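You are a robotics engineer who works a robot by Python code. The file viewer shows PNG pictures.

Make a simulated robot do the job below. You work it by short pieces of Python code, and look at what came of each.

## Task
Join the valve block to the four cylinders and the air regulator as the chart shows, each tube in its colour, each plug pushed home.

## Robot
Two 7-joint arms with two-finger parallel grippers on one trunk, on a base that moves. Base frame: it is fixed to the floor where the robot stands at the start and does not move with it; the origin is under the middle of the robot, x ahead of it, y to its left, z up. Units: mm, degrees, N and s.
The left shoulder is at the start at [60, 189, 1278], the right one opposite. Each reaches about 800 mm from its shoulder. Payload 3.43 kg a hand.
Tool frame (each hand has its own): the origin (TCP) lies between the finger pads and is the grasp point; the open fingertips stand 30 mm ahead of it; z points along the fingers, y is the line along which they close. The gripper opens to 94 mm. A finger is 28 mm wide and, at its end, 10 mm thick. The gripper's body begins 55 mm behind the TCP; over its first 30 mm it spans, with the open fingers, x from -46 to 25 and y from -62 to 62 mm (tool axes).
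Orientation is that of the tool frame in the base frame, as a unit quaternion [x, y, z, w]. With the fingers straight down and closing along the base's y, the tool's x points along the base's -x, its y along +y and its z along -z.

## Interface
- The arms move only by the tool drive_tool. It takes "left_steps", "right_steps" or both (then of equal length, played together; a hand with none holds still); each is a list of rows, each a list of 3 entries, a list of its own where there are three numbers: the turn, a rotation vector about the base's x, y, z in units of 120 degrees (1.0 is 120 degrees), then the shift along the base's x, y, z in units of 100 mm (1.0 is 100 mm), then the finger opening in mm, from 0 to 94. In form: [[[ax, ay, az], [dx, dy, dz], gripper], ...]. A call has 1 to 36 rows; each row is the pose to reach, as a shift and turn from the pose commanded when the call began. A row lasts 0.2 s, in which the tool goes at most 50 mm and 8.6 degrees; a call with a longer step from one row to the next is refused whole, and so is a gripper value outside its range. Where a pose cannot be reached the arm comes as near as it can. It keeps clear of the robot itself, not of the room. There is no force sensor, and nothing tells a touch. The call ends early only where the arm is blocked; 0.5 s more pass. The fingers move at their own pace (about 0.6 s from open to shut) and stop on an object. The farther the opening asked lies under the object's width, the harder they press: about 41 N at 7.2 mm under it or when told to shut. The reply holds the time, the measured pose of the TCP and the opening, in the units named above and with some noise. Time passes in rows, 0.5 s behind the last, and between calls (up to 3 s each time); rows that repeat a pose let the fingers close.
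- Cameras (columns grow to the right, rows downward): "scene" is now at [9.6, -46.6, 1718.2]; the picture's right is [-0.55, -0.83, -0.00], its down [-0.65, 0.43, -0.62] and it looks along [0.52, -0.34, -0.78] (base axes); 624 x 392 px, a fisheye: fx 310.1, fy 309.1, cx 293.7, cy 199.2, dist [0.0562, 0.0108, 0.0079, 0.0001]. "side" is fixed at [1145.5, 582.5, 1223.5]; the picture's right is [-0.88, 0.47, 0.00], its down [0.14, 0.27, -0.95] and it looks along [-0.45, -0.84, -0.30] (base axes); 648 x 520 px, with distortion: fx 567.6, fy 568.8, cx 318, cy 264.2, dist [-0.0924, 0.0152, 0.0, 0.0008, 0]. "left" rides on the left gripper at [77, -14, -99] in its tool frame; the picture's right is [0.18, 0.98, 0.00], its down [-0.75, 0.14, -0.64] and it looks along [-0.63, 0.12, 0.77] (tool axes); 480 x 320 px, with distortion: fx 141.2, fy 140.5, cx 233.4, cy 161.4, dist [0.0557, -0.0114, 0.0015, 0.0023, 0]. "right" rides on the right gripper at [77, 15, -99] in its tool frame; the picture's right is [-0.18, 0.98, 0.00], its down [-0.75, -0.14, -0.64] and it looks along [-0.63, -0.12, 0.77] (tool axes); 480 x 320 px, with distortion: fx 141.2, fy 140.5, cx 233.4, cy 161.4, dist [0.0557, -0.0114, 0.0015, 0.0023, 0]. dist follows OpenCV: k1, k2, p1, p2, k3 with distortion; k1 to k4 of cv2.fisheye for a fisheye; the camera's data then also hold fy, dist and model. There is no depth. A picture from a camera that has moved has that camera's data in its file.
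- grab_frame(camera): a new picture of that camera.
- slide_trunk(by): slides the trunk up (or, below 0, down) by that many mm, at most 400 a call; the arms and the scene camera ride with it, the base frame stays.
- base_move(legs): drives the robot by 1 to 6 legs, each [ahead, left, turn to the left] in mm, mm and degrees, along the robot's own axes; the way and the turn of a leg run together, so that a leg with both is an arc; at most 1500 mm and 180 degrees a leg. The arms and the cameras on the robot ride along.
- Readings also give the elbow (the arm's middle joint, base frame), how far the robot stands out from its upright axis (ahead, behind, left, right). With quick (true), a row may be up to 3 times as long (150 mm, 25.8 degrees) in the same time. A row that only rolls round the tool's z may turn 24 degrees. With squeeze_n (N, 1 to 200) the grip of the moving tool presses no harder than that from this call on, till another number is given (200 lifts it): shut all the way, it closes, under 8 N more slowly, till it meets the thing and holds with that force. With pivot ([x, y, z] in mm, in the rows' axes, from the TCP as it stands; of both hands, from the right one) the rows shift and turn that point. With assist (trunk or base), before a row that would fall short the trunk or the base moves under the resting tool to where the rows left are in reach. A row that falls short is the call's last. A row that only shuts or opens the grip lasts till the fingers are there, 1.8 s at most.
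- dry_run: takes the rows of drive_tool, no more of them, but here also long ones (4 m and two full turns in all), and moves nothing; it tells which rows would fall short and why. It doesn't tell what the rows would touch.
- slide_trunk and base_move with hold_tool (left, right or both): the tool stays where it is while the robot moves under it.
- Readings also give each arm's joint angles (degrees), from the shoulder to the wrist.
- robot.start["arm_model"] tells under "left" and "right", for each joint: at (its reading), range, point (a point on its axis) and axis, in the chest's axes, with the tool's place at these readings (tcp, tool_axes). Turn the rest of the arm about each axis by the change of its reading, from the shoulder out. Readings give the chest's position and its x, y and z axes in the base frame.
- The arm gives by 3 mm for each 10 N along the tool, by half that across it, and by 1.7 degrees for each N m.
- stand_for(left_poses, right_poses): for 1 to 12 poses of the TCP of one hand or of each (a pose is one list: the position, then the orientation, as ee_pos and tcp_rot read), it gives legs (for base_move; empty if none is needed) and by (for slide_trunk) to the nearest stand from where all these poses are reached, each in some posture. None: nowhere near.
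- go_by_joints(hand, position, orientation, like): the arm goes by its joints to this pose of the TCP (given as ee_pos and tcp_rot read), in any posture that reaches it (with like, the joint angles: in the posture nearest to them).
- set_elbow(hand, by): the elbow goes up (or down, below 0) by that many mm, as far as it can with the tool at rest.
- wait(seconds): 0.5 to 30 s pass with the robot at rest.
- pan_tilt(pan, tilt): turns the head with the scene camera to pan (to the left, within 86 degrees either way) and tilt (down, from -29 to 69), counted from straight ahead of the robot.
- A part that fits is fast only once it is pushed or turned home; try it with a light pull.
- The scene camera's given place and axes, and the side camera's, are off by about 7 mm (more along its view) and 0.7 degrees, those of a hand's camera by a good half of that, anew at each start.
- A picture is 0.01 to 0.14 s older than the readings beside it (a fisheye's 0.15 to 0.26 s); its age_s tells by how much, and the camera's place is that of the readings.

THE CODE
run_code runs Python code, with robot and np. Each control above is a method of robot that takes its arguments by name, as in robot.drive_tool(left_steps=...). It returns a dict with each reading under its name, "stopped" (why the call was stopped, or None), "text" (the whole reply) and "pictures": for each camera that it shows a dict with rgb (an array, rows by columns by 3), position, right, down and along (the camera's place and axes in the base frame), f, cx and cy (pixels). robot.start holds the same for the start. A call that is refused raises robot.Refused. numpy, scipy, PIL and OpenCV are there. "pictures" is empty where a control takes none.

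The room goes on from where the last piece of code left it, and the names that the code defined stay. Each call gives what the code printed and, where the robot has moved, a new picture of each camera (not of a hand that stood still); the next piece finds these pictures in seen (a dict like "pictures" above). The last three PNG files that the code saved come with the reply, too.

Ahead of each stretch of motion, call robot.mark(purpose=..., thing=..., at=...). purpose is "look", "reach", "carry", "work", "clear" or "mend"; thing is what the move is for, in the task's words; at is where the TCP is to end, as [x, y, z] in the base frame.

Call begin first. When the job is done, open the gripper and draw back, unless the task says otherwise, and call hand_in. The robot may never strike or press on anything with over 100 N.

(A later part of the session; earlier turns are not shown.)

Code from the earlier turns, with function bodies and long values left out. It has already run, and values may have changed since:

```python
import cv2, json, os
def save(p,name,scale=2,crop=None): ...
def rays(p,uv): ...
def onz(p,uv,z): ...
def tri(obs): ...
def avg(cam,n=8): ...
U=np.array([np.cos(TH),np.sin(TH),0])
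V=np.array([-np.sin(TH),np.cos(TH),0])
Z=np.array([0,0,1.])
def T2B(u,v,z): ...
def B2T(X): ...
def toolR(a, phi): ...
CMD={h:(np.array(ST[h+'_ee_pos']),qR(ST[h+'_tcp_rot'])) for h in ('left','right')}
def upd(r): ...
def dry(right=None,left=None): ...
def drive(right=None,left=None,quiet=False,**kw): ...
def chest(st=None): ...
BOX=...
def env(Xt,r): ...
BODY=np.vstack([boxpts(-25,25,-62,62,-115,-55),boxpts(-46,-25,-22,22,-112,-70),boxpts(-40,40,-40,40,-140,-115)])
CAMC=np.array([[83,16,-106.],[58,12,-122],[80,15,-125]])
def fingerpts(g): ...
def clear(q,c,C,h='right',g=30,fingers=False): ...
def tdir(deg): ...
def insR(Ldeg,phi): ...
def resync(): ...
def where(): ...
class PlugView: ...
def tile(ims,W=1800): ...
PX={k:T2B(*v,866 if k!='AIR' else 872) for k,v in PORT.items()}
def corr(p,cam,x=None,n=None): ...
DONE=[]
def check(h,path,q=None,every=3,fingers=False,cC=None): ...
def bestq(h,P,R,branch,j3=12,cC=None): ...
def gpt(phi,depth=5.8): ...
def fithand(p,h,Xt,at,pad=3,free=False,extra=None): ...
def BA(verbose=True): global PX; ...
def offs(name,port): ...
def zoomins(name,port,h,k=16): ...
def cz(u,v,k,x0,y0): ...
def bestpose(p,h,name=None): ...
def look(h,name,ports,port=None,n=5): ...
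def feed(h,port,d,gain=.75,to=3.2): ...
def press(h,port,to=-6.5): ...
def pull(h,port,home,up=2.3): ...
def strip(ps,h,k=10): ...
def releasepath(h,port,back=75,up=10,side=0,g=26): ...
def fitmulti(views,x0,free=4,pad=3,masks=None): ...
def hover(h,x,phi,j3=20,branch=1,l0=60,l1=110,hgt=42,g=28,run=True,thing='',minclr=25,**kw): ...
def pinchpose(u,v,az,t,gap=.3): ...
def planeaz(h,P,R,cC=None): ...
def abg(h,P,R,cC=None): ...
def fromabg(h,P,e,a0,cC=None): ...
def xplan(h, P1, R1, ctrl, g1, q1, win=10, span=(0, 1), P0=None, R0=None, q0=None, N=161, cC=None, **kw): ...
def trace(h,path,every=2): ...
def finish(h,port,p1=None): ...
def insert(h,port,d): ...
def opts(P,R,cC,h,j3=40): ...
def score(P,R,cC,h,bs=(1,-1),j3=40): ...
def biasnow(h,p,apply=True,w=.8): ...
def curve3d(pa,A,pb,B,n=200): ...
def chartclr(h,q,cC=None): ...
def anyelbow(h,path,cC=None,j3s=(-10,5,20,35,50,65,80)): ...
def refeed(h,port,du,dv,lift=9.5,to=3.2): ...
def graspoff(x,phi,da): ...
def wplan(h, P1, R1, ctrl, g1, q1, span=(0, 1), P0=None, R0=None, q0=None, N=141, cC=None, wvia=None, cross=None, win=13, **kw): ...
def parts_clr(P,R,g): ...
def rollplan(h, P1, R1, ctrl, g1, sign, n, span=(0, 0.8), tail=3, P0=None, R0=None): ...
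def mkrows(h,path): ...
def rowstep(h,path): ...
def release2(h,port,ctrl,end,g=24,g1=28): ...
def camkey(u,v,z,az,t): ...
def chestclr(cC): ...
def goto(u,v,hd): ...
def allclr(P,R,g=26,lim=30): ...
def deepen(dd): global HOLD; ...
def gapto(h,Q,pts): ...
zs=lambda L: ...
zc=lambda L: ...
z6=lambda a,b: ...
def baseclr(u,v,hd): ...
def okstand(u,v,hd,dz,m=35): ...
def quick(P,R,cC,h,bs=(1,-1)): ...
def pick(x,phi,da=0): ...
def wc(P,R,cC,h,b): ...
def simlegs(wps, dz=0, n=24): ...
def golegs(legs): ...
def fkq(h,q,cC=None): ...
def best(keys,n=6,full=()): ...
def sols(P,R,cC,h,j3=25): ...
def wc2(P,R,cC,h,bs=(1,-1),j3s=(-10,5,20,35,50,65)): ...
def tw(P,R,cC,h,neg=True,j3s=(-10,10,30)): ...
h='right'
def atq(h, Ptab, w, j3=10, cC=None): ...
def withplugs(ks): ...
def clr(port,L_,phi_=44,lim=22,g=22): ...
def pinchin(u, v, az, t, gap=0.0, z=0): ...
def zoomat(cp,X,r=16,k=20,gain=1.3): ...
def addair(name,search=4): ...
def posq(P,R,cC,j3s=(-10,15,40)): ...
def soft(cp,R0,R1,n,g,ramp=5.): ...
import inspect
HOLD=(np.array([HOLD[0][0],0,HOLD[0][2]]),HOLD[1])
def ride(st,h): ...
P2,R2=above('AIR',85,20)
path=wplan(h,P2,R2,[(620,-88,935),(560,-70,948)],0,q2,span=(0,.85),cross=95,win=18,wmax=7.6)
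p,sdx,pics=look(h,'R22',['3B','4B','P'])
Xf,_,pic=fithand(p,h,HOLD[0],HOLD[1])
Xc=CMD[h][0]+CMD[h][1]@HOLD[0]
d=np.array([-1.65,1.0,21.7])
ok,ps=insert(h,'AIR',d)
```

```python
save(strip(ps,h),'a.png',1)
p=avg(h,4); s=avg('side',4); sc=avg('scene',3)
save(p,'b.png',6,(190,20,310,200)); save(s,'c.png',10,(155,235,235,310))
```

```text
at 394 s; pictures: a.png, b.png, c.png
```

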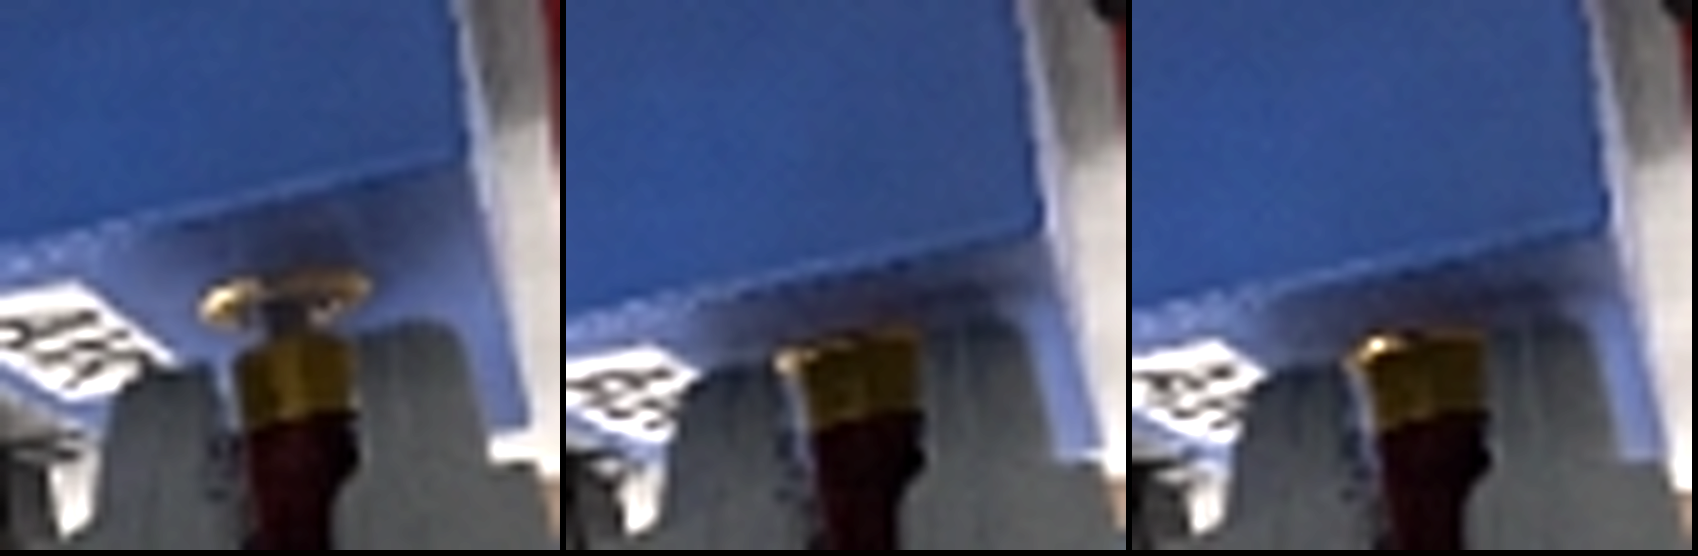

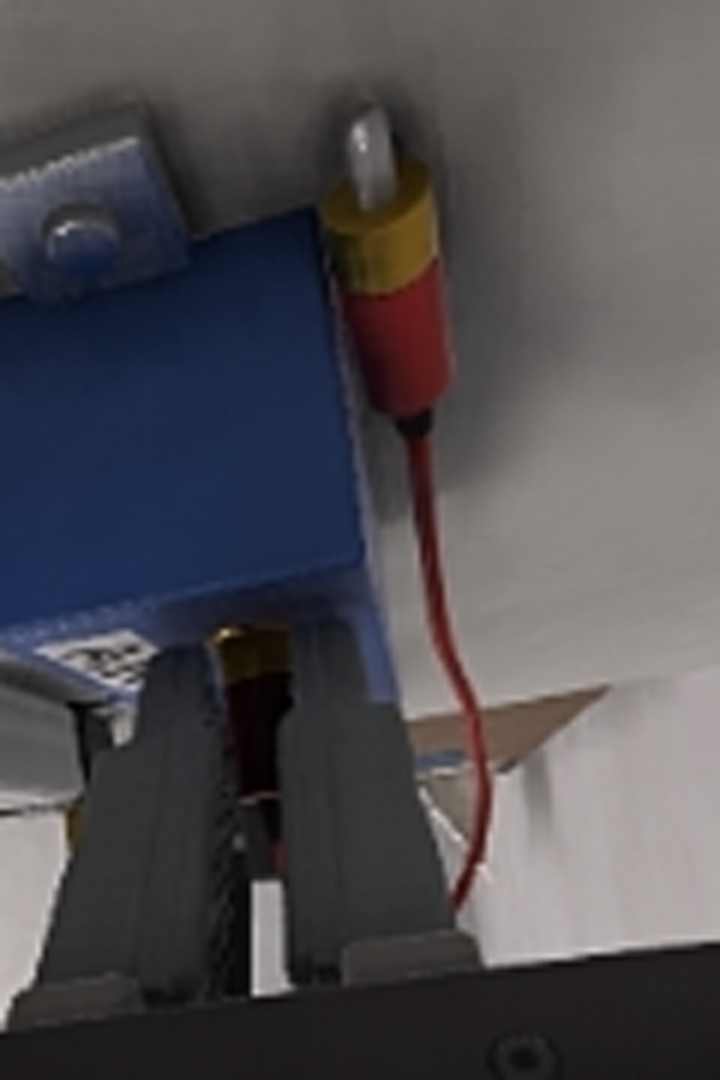

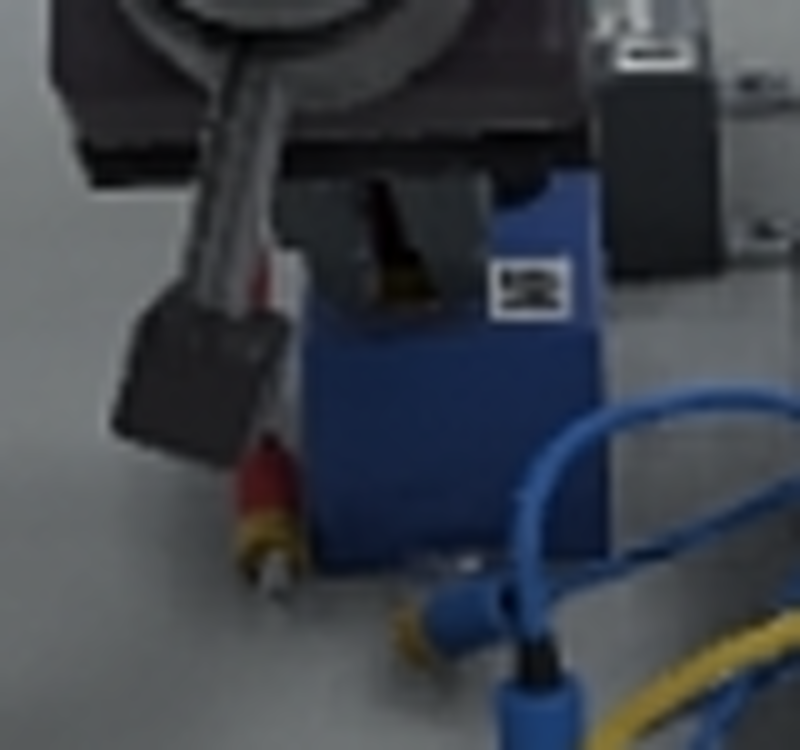

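```python
import types
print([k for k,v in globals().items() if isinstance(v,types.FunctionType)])
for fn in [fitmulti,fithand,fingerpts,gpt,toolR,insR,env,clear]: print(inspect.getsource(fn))
print(BODY.min(0),BODY.max(0),CAMC)
```

```text
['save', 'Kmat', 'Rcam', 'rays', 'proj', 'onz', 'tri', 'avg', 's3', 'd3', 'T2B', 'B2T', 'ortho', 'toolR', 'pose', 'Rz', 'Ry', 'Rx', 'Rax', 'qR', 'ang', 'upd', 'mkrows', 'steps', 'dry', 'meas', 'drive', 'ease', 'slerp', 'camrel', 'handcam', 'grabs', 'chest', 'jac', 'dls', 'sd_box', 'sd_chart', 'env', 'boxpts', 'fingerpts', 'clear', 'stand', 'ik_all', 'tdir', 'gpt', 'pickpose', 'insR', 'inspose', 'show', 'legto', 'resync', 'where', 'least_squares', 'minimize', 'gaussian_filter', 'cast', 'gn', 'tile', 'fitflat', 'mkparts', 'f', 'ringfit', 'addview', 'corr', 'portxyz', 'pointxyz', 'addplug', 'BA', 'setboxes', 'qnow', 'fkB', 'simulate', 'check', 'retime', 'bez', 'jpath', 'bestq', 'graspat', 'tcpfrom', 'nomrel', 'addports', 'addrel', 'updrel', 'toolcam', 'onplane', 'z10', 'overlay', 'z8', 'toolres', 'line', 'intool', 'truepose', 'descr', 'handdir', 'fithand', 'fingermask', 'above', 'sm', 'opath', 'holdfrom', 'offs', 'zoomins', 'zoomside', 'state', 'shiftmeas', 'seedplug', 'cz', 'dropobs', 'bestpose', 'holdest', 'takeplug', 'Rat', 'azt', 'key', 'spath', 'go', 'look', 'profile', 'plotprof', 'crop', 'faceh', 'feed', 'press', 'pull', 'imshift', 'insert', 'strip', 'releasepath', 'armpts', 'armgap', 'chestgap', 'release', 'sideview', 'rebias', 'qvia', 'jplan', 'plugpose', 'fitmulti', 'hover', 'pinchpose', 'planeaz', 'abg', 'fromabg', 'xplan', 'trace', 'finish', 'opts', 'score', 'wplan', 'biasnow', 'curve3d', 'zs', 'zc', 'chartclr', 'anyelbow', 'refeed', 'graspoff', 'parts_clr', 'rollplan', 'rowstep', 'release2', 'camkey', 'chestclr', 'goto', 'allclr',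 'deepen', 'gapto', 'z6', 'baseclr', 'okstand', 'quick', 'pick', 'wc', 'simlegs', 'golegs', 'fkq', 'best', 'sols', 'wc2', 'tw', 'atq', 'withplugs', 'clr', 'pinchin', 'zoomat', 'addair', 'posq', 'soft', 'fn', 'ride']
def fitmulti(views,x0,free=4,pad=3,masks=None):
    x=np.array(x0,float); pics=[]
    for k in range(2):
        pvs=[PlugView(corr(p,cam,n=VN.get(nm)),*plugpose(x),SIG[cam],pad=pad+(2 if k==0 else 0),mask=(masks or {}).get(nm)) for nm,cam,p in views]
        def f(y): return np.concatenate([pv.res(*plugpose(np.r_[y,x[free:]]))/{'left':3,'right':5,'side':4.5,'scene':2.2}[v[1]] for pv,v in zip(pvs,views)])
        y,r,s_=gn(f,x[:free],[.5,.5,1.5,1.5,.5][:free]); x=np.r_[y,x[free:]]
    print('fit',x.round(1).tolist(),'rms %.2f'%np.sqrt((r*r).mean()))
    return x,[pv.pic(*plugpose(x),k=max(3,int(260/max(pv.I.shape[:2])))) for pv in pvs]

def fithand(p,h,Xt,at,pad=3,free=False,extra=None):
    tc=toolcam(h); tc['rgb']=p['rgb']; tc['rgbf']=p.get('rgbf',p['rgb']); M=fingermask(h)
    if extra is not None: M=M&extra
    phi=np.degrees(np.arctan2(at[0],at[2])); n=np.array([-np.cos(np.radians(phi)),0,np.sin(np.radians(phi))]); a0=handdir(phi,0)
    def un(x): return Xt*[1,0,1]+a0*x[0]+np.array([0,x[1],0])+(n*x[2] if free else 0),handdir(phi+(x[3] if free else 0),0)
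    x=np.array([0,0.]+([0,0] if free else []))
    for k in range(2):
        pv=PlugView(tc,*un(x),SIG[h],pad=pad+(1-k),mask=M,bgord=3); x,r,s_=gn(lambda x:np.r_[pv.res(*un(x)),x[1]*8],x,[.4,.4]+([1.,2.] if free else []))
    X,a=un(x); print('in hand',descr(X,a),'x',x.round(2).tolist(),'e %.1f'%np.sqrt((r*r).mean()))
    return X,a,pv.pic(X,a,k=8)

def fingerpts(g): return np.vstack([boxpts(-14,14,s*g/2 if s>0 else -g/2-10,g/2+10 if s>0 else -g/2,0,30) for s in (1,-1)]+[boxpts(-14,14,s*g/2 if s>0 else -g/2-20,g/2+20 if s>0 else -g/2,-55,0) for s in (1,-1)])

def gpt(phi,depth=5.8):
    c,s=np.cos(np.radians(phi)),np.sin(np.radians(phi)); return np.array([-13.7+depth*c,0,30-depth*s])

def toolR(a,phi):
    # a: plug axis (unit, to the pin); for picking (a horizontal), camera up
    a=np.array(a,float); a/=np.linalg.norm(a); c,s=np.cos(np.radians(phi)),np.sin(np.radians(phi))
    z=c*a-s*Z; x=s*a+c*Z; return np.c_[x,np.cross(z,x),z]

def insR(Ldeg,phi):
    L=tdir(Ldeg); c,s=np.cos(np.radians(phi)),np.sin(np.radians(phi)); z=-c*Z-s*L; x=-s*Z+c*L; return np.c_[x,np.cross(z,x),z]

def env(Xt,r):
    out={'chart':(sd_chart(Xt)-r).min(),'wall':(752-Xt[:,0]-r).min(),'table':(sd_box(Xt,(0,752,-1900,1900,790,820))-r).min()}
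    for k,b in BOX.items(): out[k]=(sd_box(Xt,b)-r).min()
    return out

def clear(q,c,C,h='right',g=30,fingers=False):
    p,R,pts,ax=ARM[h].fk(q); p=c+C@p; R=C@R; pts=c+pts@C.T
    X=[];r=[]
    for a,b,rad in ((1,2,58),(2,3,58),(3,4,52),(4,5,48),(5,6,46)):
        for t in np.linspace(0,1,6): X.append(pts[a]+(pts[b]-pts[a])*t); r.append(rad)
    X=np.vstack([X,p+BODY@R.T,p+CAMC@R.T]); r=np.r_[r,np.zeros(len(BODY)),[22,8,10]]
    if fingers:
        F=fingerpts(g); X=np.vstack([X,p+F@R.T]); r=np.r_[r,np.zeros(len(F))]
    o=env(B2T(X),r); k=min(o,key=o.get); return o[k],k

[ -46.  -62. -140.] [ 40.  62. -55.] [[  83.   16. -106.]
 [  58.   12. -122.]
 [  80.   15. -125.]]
at 394 s; pictures: none, as the robot has not moved
```

```python
cp=corr(p,h); cs=corr(s,'side')
for nm,a,b in [('tip',(368,112),(274,590)),('face',(378,200),(272,562)),('boot',(417,437),(270,440))]:
    ua=cz(*a,6,190,20); ub=cz(*b,10,155,235); oa,ob=np.array(cp['position']),np.array(cs['position']); da,db=rays(cp,[ua])[0],rays(cs,[ub])[0]
    t=np.linalg.lstsq(np.c_[da,-db],ob-oa,rcond=None)[0]; print(nm,B2T(oa+da*t[0]).round(1),B2T(ob+db*t[1]).round(1))
# AIR body corners
for a in [(315,207),]: print('air foot corner',B2T(onz(cp,[cz(*a,6,190,20)],819.7)).round(1))
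for a in [(363,562),(400,700)]: print('air top corner',B2T(onz(cp,[cz(*a,6,190,20)],869.5)).round(1))
for a in [(138,135),(188,262),(0,185)]: print('bracket',B2T(onz(cp,[cz(*a,6,190,20)],823.5)).round(1))
```

```text
tip [556.8 -45.3 824.5] [556.2 -45.4 824.6]
face [556.9 -55.9 826.7] [556.9 -55.9 826.7]
boot [559.3 -97.2 837.9] [558.  -97.4 838.3]
air foot corner [[548.7 -63.2 819.7]]
air top corner [[548.9 -60.5 869.5]]
air top corner [[ 548.2 -177.9  869.5]]
bracket [[531.1 -39.6 823.5]]
bracket [[530.6 -60.8 823.5]]
bracket [[513.4 -40.1 823.5]]
at 394 s; pictures: none, as the robot has not moved
```

```python
xr,pics=fitmulti([('a',h,p),('b','side',s)],[556.9,-56,92,15,0],4)
save(tile(pics),'a.png',1)
# strand in the hand picture, taken to lie at u=560..570
A=[cz(*a,6,190,20) for a in [(420,460),(428,540),(440,630),(470,700),(484,770),(478,850),(458,910)]]
for uu in (560,570,580):
    o=B2T(np.array(cp['position'])); D=rays(cp,A); D=np.c_[D@U,D@V,D[:,2]]; print(uu,(o+D*((uu-o[0])/D[:,0])[:,None]).round(0).tolist())
print(o)
save(sc,'b.png',8,(260,180,360,270))
```

```text
fit [556.6, -54.2, 93.5, 20.8, 0.0] rms 0.82
560 [[560.0, -119.0, 833.0], [560.0, -136.0, 843.0], [560.0, -139.0, 862.0], [560.0, -57.0, 891.0], [560.0, -48.0, 901.0], [560.0, -103.0, 911.0], [560.0, -1039.0, 1002.0]]
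570 [[570.0, -417.0, 704.0], [570.0, -465.0, 731.0], [570.0, -473.0, 783.0], [570.0, -250.0, 862.0], [570.0, -227.0, 889.0], [570.0, -373.0, 917.0], [570.0, -2907.0, 1161.0]]
580 [[580.0, -714.0, 575.0], [580.0, -793.0, 619.0], [580.0, -806.0, 704.0], [580.0, -443.0, 833.0], [580.0, -405.0, 876.0], [580.0, -644.0, 922.0], [580.0, -4775.0, 1320.0]]
[554.1  56.1 908.2]
at 394 s; pictures: a.png, b.png
```

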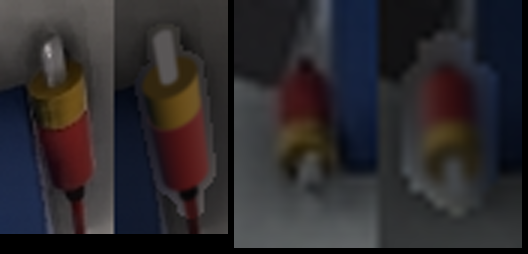

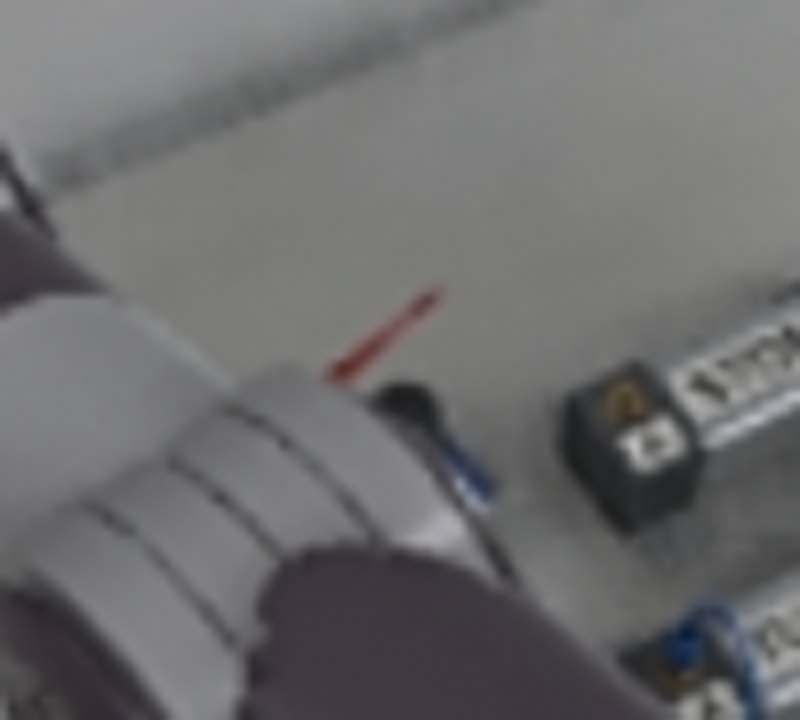

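```python
csn=corr(sc,'scene'); o=B2T(np.array(csn['position'])); D=rays(csn,[(315,216)]); D=np.c_[D@U,D@V,D[:,2]]
for uu in (550,560,570): print('U tip if u=',uu,(o+D*((uu-o[0])/D[:,0])[:,None]).round(0))
BOX['air']=(488,549,-184,-61,819.7,870); BOX['knob']=(495,539,-183,-139,870,922); BOX['brk']=(505,531,-61,-39.5,819.7,824); BOX['bolt']=(513,526,-56,-44,819.7,830)
def tipat(u,v,z,az,down):
    # fingertip centre at (u,v,z); fingers point along az and `down` degrees below level; camera on the az side
    R=toolR(tdir(az),down); return T2B(u,v,z)-30*R[:,2],R
Pn,Rn_=tipat(556.8,-44.5,823.7,90,100)
print(B2T(Pn),allclr(Pn,Rn_,22,40)); print(sols(Pn,Rn_,chest(),h,0))
Ph=Pn+42*Z+10*V
q1=bestq(h,Ph,Rn_,1,0); print(q1.round(0))
P0,Rc,_=releasepath(h,'AIR'); t=B2T(P0-Rc[:,2]*70); print(B2T(P0),t)
path=[(P0,Rc,24)]+wplan(h,Ph,Rn_,[tuple(t),(550,0,985),(560,-25,975)],22,q1,span=(.17,.97),wvia=[(-8,85,-24,12),(-5,55,-12,40),(-2,42,14,52),(0,10,21,85)],wmax=7.6,P0=P0,R0=Rc,g0=24)
withplugs(['AIR']); BOX['air']=(488,549,-184,-61,819.7,870); BOX['knob']=(495,539,-183,-139,870,922)
Q=check(h,path,None,2,True); print(dry(**{h:path})['text'][:200],rowstep(h,path) if False else '')
for P,R,g in path[::2]: print(B2T(P+30*R[:,2]).round(0),np.round([R[:,2]@U,R[:,2]@V,R[2,2]],2),allclr(P,R,g,30))
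```

```text
U tip if u= 550 [[ 550. -200.  935.]]
U tip if u= 560 [[ 560. -207.  918.]]
U tip if u= 570 [[ 570. -214.  901.]]
[556.8 -39.3 853.2] {'table': np.float64(1.3), 'air': np.float64(2.7), 'brk': np.float64(4.8), 'bolt': np.float64(9.8)}
[7, 91, 0, 70, -29, 21, 116] tw 86 c43air g166 | [7, 91, 0, 70, 151, -21, -64] tw 86 c43air g166
[  5.  83.   0.  78. -29.  21. 118.]
[528.4 -64.4 901.8] [533.1 -10.9 946.7]
0 [528. -64. 902.] [ -6  99  -9  72 119 -57 -20] e 0.000 clr 2 air
2 [534. -34. 932.] [-10  93  -8  79 118 -56 -20] e 0.000 clr 24 plugAIR
4 [539. -22. 947.] [ -8  82  -5  93 104 -40  -6] e 0.000 clr 38 plugAIR
6 [543. -17. 957.] [ -4  74  -2 101  87 -26  10] e 0.000 clr 47 plugAIR
8 [548. -15. 962.] [  3  67   4 101  58 -13  37] e 0.000 clr 55 plugAIR
10 [550. -15. 962.] [  9  73  -8 104  54   2  41] e 0.000 clr 61 plugAIR
12 [554. -19. 955.] [ 12  80 -15  96  22  20  73] e 0.000 clr 59 plugAIR
14 [557. -26. 929.] [  7  85 -15  91 -15  21 106] e 0.000 clr 36 air
16 [557. -29. 895.] [  5  91 -14  86 -30  20 118] e 0.000 clr 13 air
rows 17 min clr 2 air at 0 max e 0.000 max dq [ 3.  7. 13.  8. 23.  9. 24.] steps 29.4 7.2
every row is in reach 
[526. -87. 883.] [-0.1 -0.8 -0.6] {'air': np.float64(1.8), 'plugAIR': np.float64(4.6)}
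[534. -57. 913.] [-0.  -0.8 -0.7] {'plugAIR': np.float64(23.9)}
[542. -41. 924.] [ 0.1 -0.6 -0.8] {}
[549. -29. 930.] [ 0.2 -0.4 -0.9] {}
[556. -20. 934.] [ 0.2 -0.2 -0.9] {}
[555. -15. 933.] [ 0.2  0.  -1. ] {}
[555. -15. 925.] [ 0.   0.1 -1. ] {}
[557. -28. 899.] [-0.  -0.1 -1. ] {}
[557. -34. 866.] [ 0.  -0.2 -1. ] {'air': np.float64(12.7)}
at 394 s; pictures: scene, side
```

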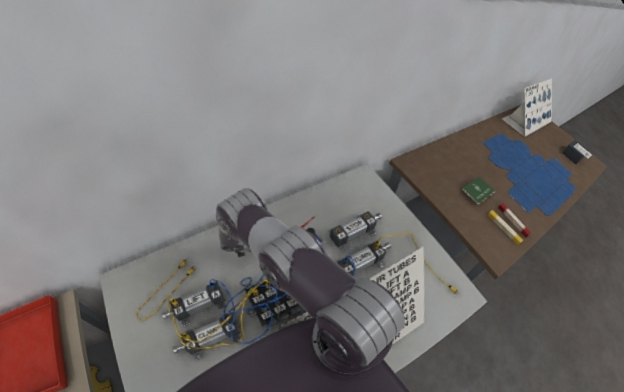

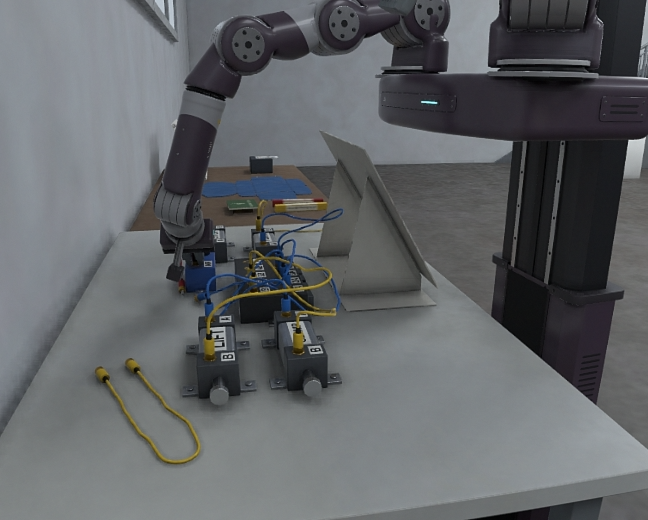

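```python
robot.mark(purpose='reach',thing='far red plug, for P',at=Ph.round(0).tolist())
r=drive(**{h:path}); DONE.append('AIR') if 'AIR' not in DONE else None; D0=list(DONE)
p=avg(h,4); s=avg('side',3); biasnow(h,p)
save(p,'a.png',6,(160,60,320,200)); save(s,'b.png',7,(140,200,260,320))
```

```text
right T [557.  -29.2 892.6] err(uvz) [0.18, 0.06, -2.64] ang 0.15 w 22.8 q [5.2, 89.4, -11.2, 84.3, -30.4, 20.0, 118.8] chest z 1345.0
bias cam [-0.3, 0.73, -1.79] meas [0.18, 0.06, -2.64] ang 0.05 0.15
at 398 s; pictures: scene, right, side, a.png, b.png
```

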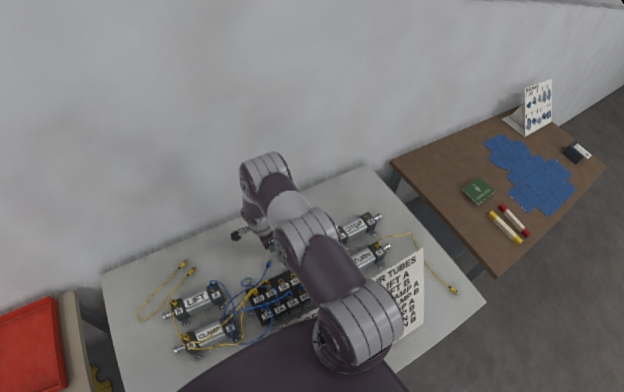

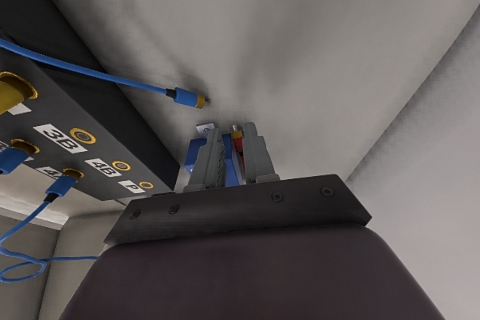

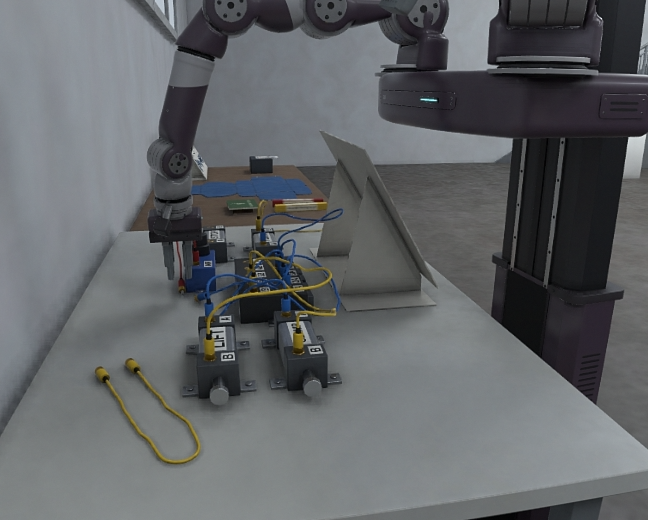

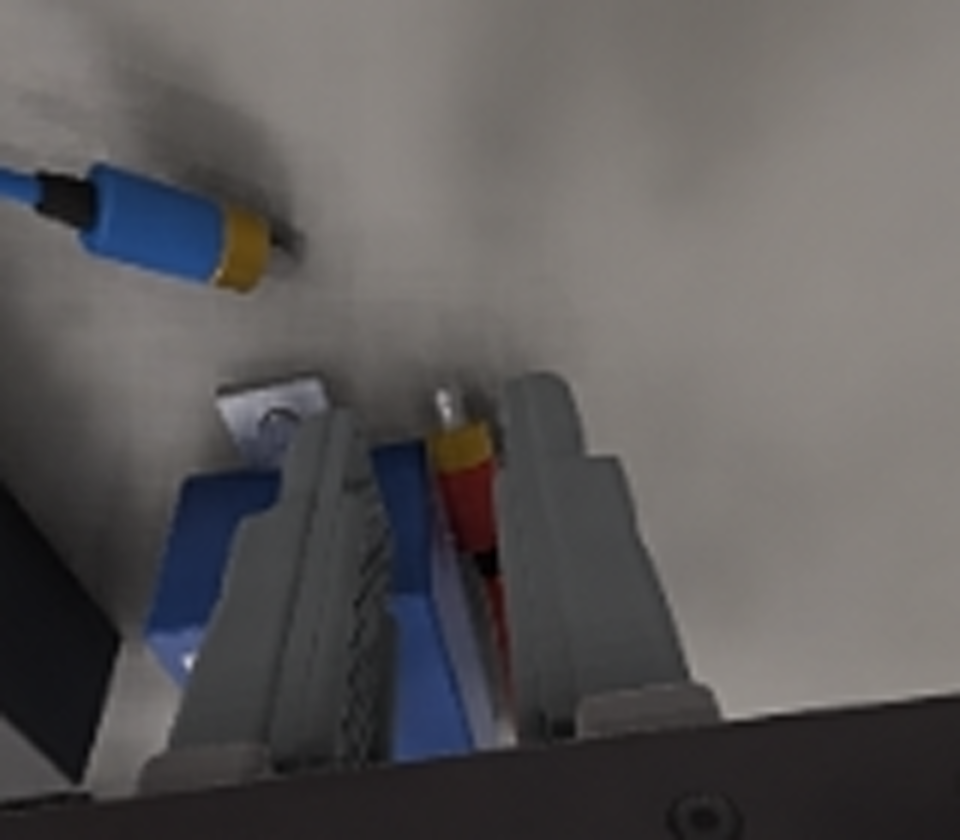

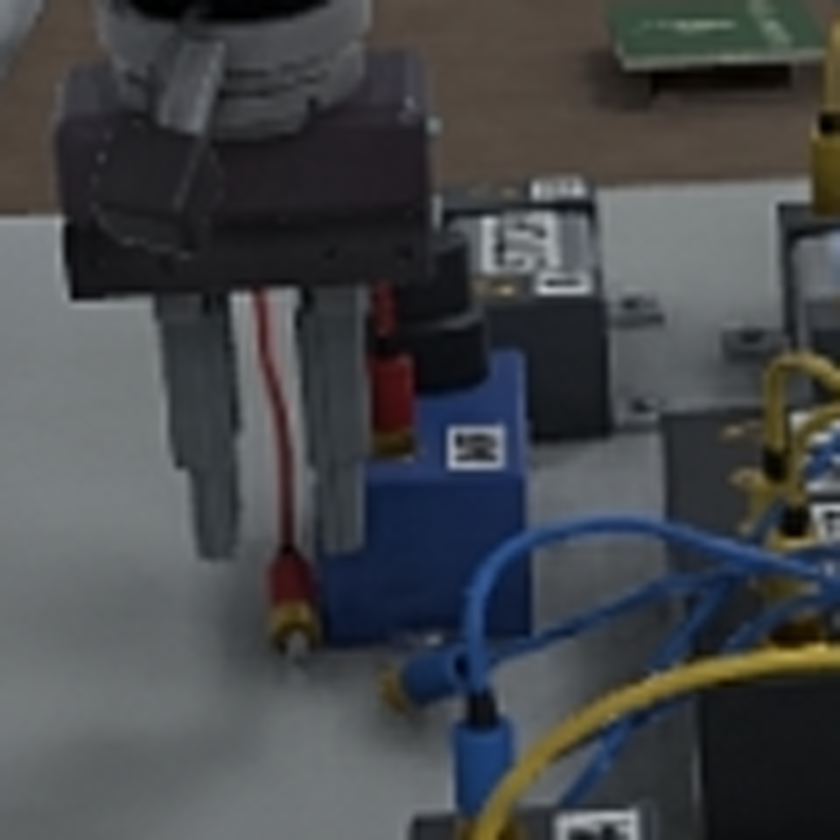

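```python
cp=corr(p,h)
for a,z in [((424,440),819.7),((428,595),869.5),((147,628),869.5),((322,375),823.5),((218,390),823.5)]: print(a,B2T(onz(cp,[cz(*a,6,160,60)],z)).round(1))
xr,pics=fitmulti([('a',h,p),('b','side',s)],xr,4); save(tile(pics),'a.png',1)
K=[(556.6,-42.5,836,90,100),(556.6,-44.3,824.2,90,100),(566,-44.5,823.7,90,100),(577,-47,823.7,90,99),(588,-53,824,92,93),(596,-60,825,94,86),(603,-66,827,96,79),(607,-70,829,98,73)]
path=[(*tipat(556.6,-38,852,90,100),22)]+[(*tipat(*k),22) for k in K]
for P,R,g in path: print(B2T(P+30*R[:,2]).round(0),allclr(P,R,g,20))
Q=check(h,path,None,1,True); print(rowstep(h,path))
for t in (16,20,24):
    a=tdir(95)*np.cos(np.radians(t))-Z*np.sin(np.radians(t)); R=toolR(tdir(95),t+48); Xg=T2B(603,-60,827)-22.9*a; P=Xg-R@gpt(48,7); print(t,'grasp tip',B2T(P+30*R[:,2]).round(1),allclr(P,R,20,25))
```

```text
(424, 440) [[548.6 -61.7 819.7]]
(428, 595) [[548.5 -59.9 869.5]]
(147, 628) [[492.7 -57.  869.5]]
(322, 375) [[531.6 -37.6 823.5]]
(218, 390) [[509.1 -36.6 823.5]]
fit [556.5, -53.6, 93.5, 21.5, 0.0] rms 0.77
[557. -38. 852.] {'air': np.float64(9.2)}
[557. -42. 836.] {'table': np.float64(13.6), 'air': np.float64(4.7)}
[557. -44. 824.] {'table': np.float64(1.8), 'air': np.float64(2.9)}
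[566. -45. 824.] {'table': np.float64(1.3), 'air': np.float64(2.7)}
[577. -47. 824.] {'table': np.float64(1.5), 'air': np.float64(4.9)}
[588. -53. 824.] {'table': np.float64(3.3), 'air': np.float64(8.4), 'plugAIR': np.float64(7.7)}
[596. -60. 825.] {'table': np.float64(4.0), 'air': np.float64(16.2), 'plugAIR': np.float64(3.7)}
[603. -66. 827.] {'table': np.float64(4.3), 'plugAIR': np.float64(10.9)}
[607. -70. 829.] {'table': np.float64(4.9), 'knob': np.float64(15.8), 'plugAIR': np.float64(16.3)}
0 [557. -33. 882.] [  6  92 -11  81 -30  20 118] e 0.000 clr 9 air
1 [557. -37. 866.] [  6  95 -11  78 -29  20 117] e 0.000 clr 5 air
2 [557. -39. 854.] [  7  98 -12  75 -29  21 116] e 0.000 clr 2 table
3 [566. -39. 853.] [  7  99 -12  72 -26  23 113] e 0.000 clr 1 table
4 [577. -42. 853.] [  7 101 -13  69 -21  25 107] e 0.000 clr 2 table
5 [588. -51. 854.] [ 11 102 -14  65  -6  27  88] e 0.000 clr 3 table
6 [596. -62. 855.] [ 15 105 -16  58   7  33  70] e 0.000 clr 4 plugAIR
7 [604. -72. 856.] [ 19 111 -17  48  15  44  59] e 0.000 clr 4 table
8 [608. -79. 858.] [ 22 111  -8  30  19  55  54] e 0.020 clr 6 table
rows 9 min clr 1 table at 3 max e 0.020 max dq [ 4.  5.  9. 18. 15. 11. 20.] steps 16.6 7.3
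7.279818097998595
16 grasp tip [604.  -71.6 832.6] {'table': np.float64(6.5), 'knob': np.float64(8.8), 'plugAIR': np.float64(15.7)}
20 grasp tip [604.  -71.2 833.4] {'table': np.float64(8.1), 'air': np.float64(24.9), 'knob': np.float64(9.0), 'plugAIR': np.float64(15.4)}
24 grasp tip [603.9 -70.7 834.2] {'table': np.float64(9.8), 'air': np.float64(24.7), 'knob': np.float64(12.2), 'plugAIR': np.float64(15.7)}
at 398 s; pictures: a.png
```

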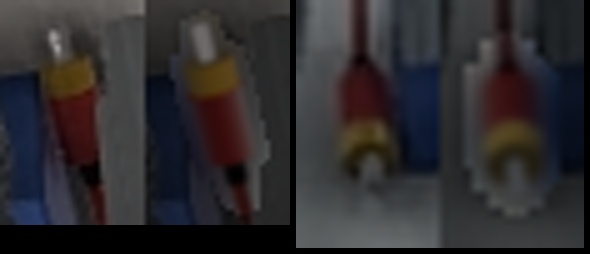

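```python
c_,C_=chest(); cL=(c_-25*Z,C_); print(chestclr(cL))
K=[(556.6,-41,830,90,100),(556.6,-43.8,824.0,90,100),(566,-44,823.6,90,100),(577,-46.5,823.6,90,99),(588,-52,824,91,94),(595,-58,825.5,93,88),(600,-63,828,94,82),(603,-67,830,95,76)]
path=[(*tipat(*k),22) for k in K]
for P,R,g in path: print(B2T(P+30*R[:,2]).round(0),allclr(P,R,g,20))
Q=check(h,path,None,1,True,cL)
a=tdir(95)*np.cos(np.radians(22))-Z*np.sin(np.radians(22)); R=toolR(tdir(95),70); P=T2B(602,-60,827)-22.9*a-R@gpt(48,7); print(sols(P,R,cL,h,-10))
```

```text
41.9856916869417
[557. -41. 830.] {'table': np.float64(7.6), 'air': np.float64(6.2)}
[557. -44. 824.] {'table': np.float64(1.6), 'air': np.float64(3.4)}
[566. -44. 824.] {'table': np.float64(1.2), 'air': np.float64(3.2)}
[577. -47. 824.] {'table': np.float64(1.4), 'air': np.float64(5.4)}
[588. -52. 824.] {'table': np.float64(3.0), 'air': np.float64(8.2), 'plugAIR': np.float64(11.0)}
[595. -58. 826.] {'table': np.float64(5.0), 'air': np.float64(15.1), 'plugAIR': np.float64(3.8)}
[600. -63. 828.] {'table': np.float64(6.1), 'plugAIR': np.float64(8.0)}
[603. -67. 830.] {'table': np.float64(6.6), 'knob': np.float64(19.1), 'plugAIR': np.float64(11.8)}
0 [557. -36. 860.] [  6  92 -11  82 -30  20 117] e 0.000 clr 6 air
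1 [557. -39. 854.] [  7  93 -11  81 -30  20 117] e 0.000 clr 2 table
2 [566. -39. 853.] [  7  94 -12  78 -27  22 114] e 0.000 clr 1 table
3 [577. -42. 853.] [  7  96 -13  74 -22  24 108] e 0.000 clr 1 table
4 [588. -50. 854.] [ 10  97 -14  71  -9  26  92] e 0.000 clr 3 table
5 [595. -59. 855.] [ 14  99 -15  67   4  30  75] e 0.000 clr 4 plugAIR
6 [600. -67. 858.] [ 17 101 -16  62  13  36  63] e 0.000 clr 6 table
7 [604. -74. 859.] [ 20 105 -17  55  19  44  55] e 0.000 clr 7 table
rows 8 min clr 1 table at 2 max e 0.000 max dq [ 4.  4.  1.  7. 13.  8. 17.] steps 34.7 6.3
[23, 106, -12, 44, 24, 52, 51] tw 74 c9knob g147 | [23, 106, -12, 44, -156, -52, -129] tw -285 c9knob g147
at 398 s; pictures: none, as the robot has not moved
```

```python
robot.mark(purpose='reach',thing='far red plug, for P',at=path[-1][0].round(0).tolist())
r=robot.slide_trunk(by=-24); upd(r); resync(); print(where(),B2T(CMD[h][0]),r['stopped'])
p=avg(h,4); biasnow(h,p,w=1.); print(B2T(CMD[h][0]+30*CMD[h][1][:,2]))
r=drive(**{h:path[:2]}); p1=avg(h,3); Pt,Rt=bestpose(p1,h); print('tip',B2T(Pt+30*Rt[:,2]))
save(p1,'a.png',6,(160,60,320,200))
```

```text
(np.float64(42.2), np.float64(187.2), 5.4, 1320.0) [557.3 -29.3 871.7] None
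bias cam [0.41, 0.65, 0.57] meas [0.0, 0.0, 0.0] ang 0.08 0.00
[557.7 -34.1 842.5]
right T [556.8 -38.6 853.2] err(uvz) [0.21, 0.0, -0.34] ang 0.35 w 22.8 q [6.4, 92.7, -11.4, 81.0, -29.9, 20.2, 117.0] chest z 1320.0
tip [556.6 -42.8 823.4]
at 400 s; pictures: scene, right, left, side, a.png
```

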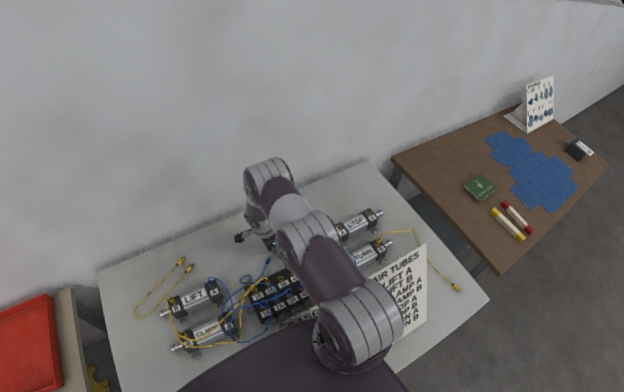

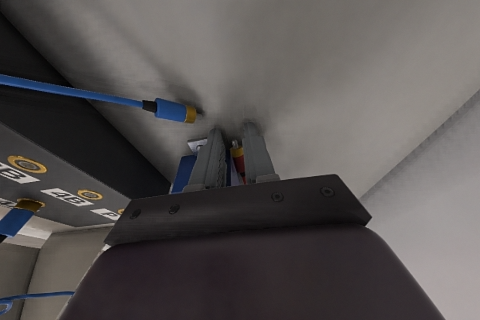

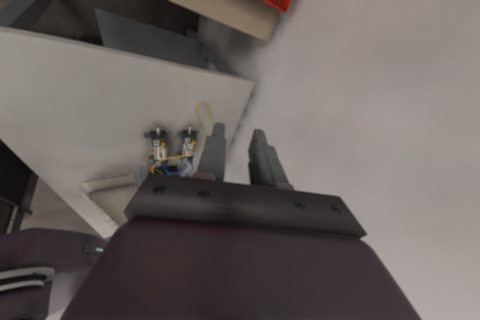

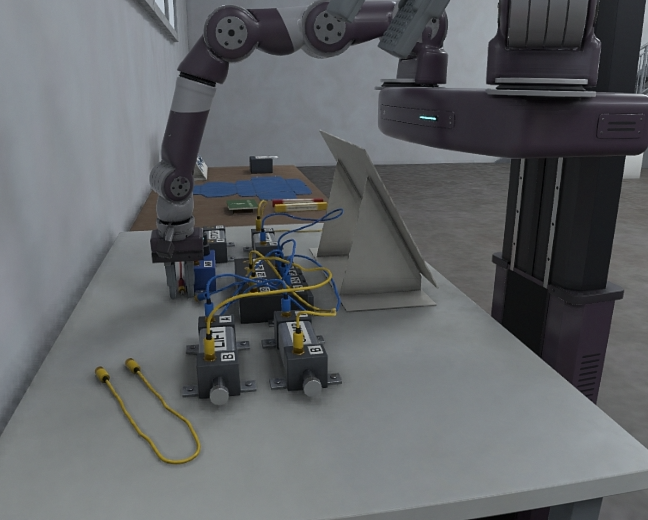

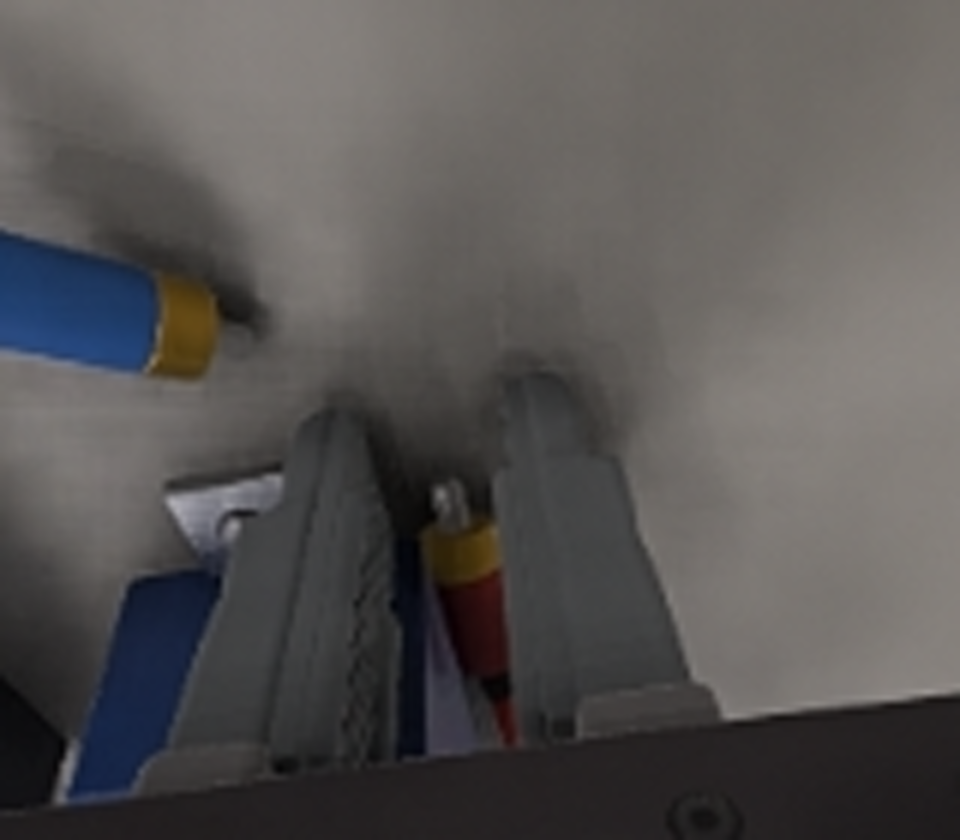

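```python
K=[(562,-44.8,823.8,90,100),(569,-45.5,823.8,90,100),(577,-48.5,823.8,90,99),(584,-52.5,824,90.5,97),(590,-56,824.5,91.5,93),(595.5,-60,825.5,93,88),(600,-64,828,94,82),(603,-67,830,95,76)]
path=[(*tipat(*k),22) for k in K]
print([allclr(P,R,g,6) for P,R,g in path])
robot.mark(purpose='work',thing='lead the far red plug out from the regulator',at=path[-1][0].round(0).tolist())
r=drive(**{h:path}); p=avg(h,4); s=avg('side',4); sc=avg('scene',2); Pt,Rt=bestpose(p,h); print('tip',B2T(Pt+30*Rt[:,2]))
save(p,'a.png',8,(180,80,300,200)); save(s,'b.png',8,(120,220,240,320))
```

```text
[{'table': np.float64(1.4), 'air': np.float64(2.4)}, {'table': np.float64(1.4), 'air': np.float64(1.7)}, {'table': np.float64(1.6), 'air': np.float64(3.4)}, {'table': np.float64(2.3), 'air': np.float64(4.1)}, {'table': np.float64(3.8)}, {'table': np.float64(5.0), 'plugAIR': np.float64(4.0)}, {}, {}]
right T [603.  -74.4 858.9] err(uvz) [-0.65, -0.12, -0.21] ang 0.35 w 22.8 q [20.0, 103.7, -15.8, 55.5, 19.3, 43.1, 55.1] chest z 1320.0
tip [602.7 -66.7 829.3]
at 402 s; pictures: scene, right, side, a.png, b.png
```

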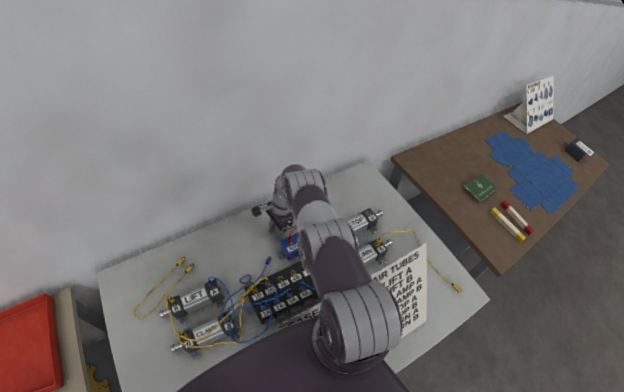

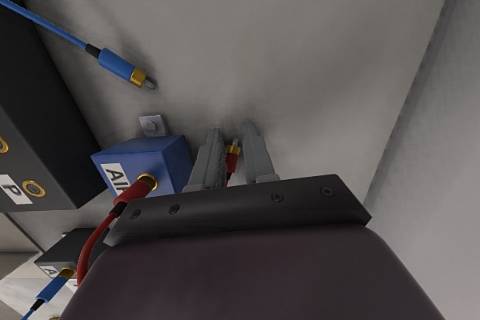

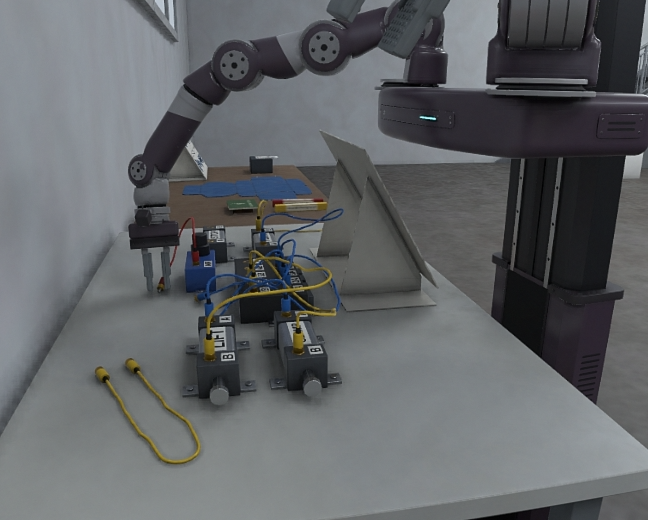

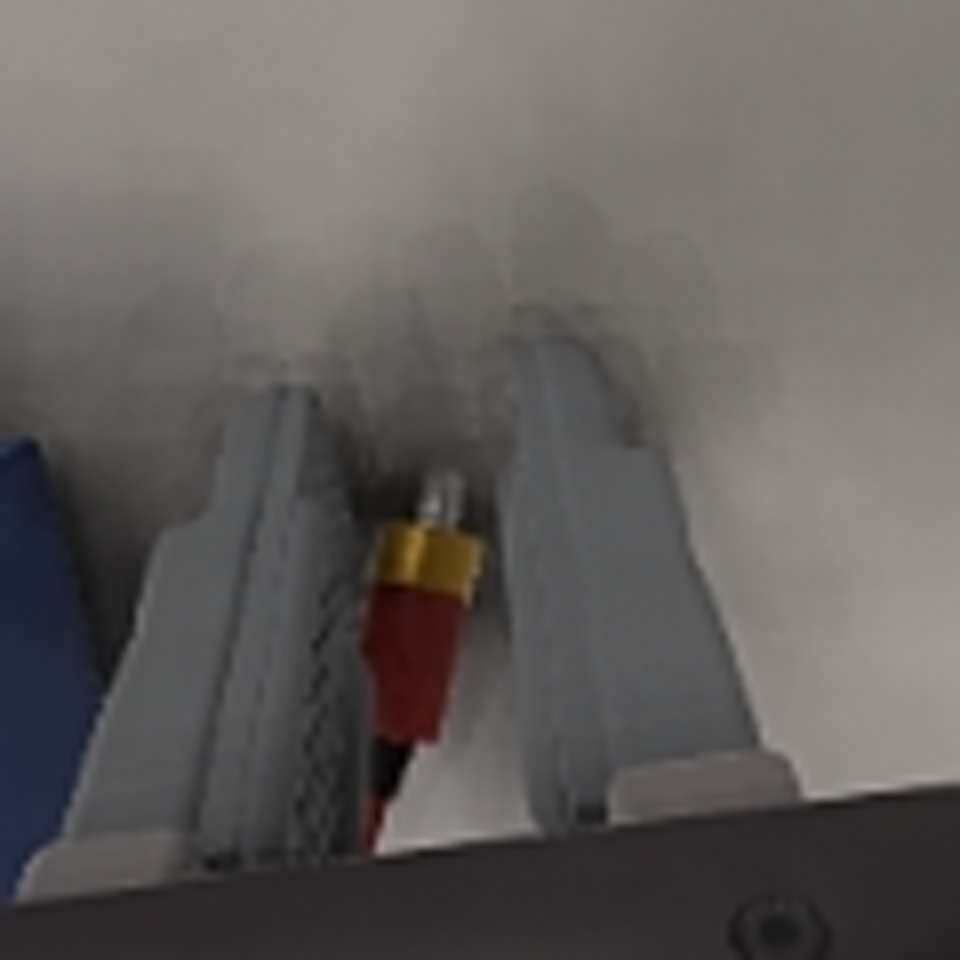

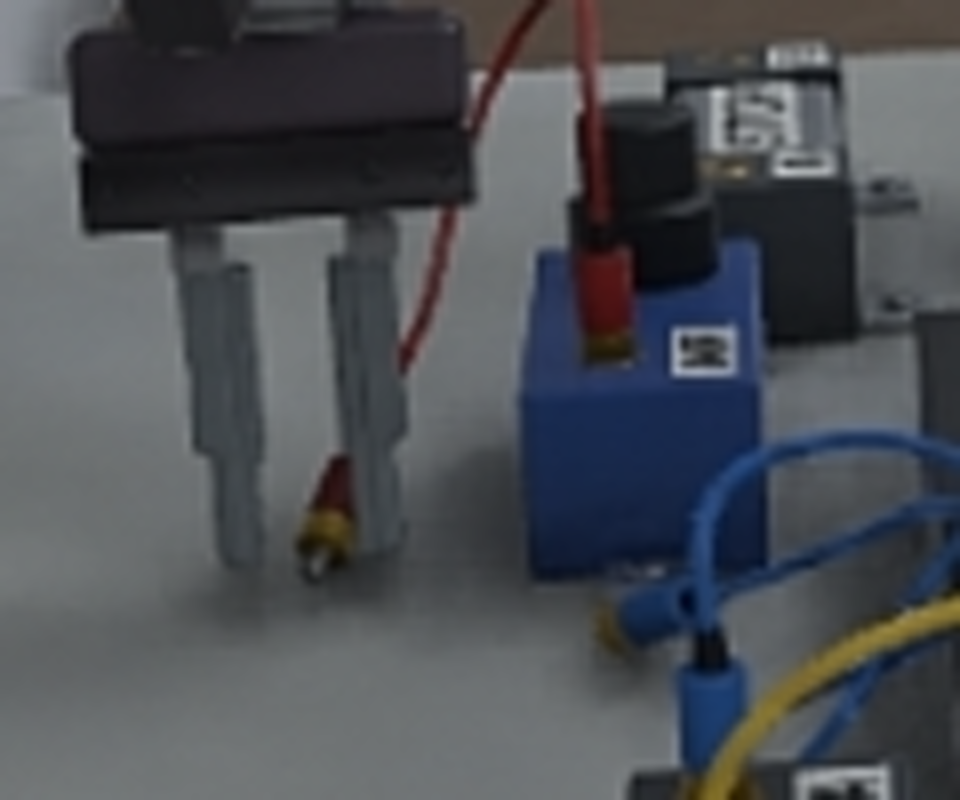

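```python
cp=corr(p,h); cs=corr(s,'side'); Xs=[]
for nm,a,b in [('tip',(446,478),(313,572)),('face',(433,535),(324,535)),('rear',(404,720),(347,468)),('boot',(385,795),None)]:
    if b is None: continue
    X,e=tri([(cp,[cz(*a,8,180,80)]),(cs,[cz(*b,8,120,220)])]); Xs.append(X); print(nm,B2T(X).round(1),e)
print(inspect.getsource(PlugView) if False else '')
m1=np.zeros((320,480),np.uint8); cv2.fillPoly(m1,[np.array([cz(*a,8,180,80) for a in [(375,400),(495,400),(505,600),(520,850),(378,850),(376,680),(366,620),(378,540)]]).round().astype(np.int32)],1)
m2=np.zeros((520,648),np.uint8); cv2.fillPoly(m2,[np.array([cz(*a,8,120,220) for a in [(272,400),(335,400),(350,470),(355,560),(400,570),(400,640),(272,640)]]).round().astype(np.int32)],1)
for x0 in ([599,-75,72,28,1],[599,-72,76,24,0]):
    xr,pics=fitmulti([('a',h,p),('b','side',s)],x0,5,masks={'a':m1>0,'b':m2>0})
save(tile(pics),'a.png',2)
```

```text
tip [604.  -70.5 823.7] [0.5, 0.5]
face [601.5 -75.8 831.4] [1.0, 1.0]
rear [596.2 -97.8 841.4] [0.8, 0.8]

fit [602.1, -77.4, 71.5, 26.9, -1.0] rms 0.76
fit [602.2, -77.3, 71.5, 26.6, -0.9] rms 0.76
at 402 s; pictures: a.png
```

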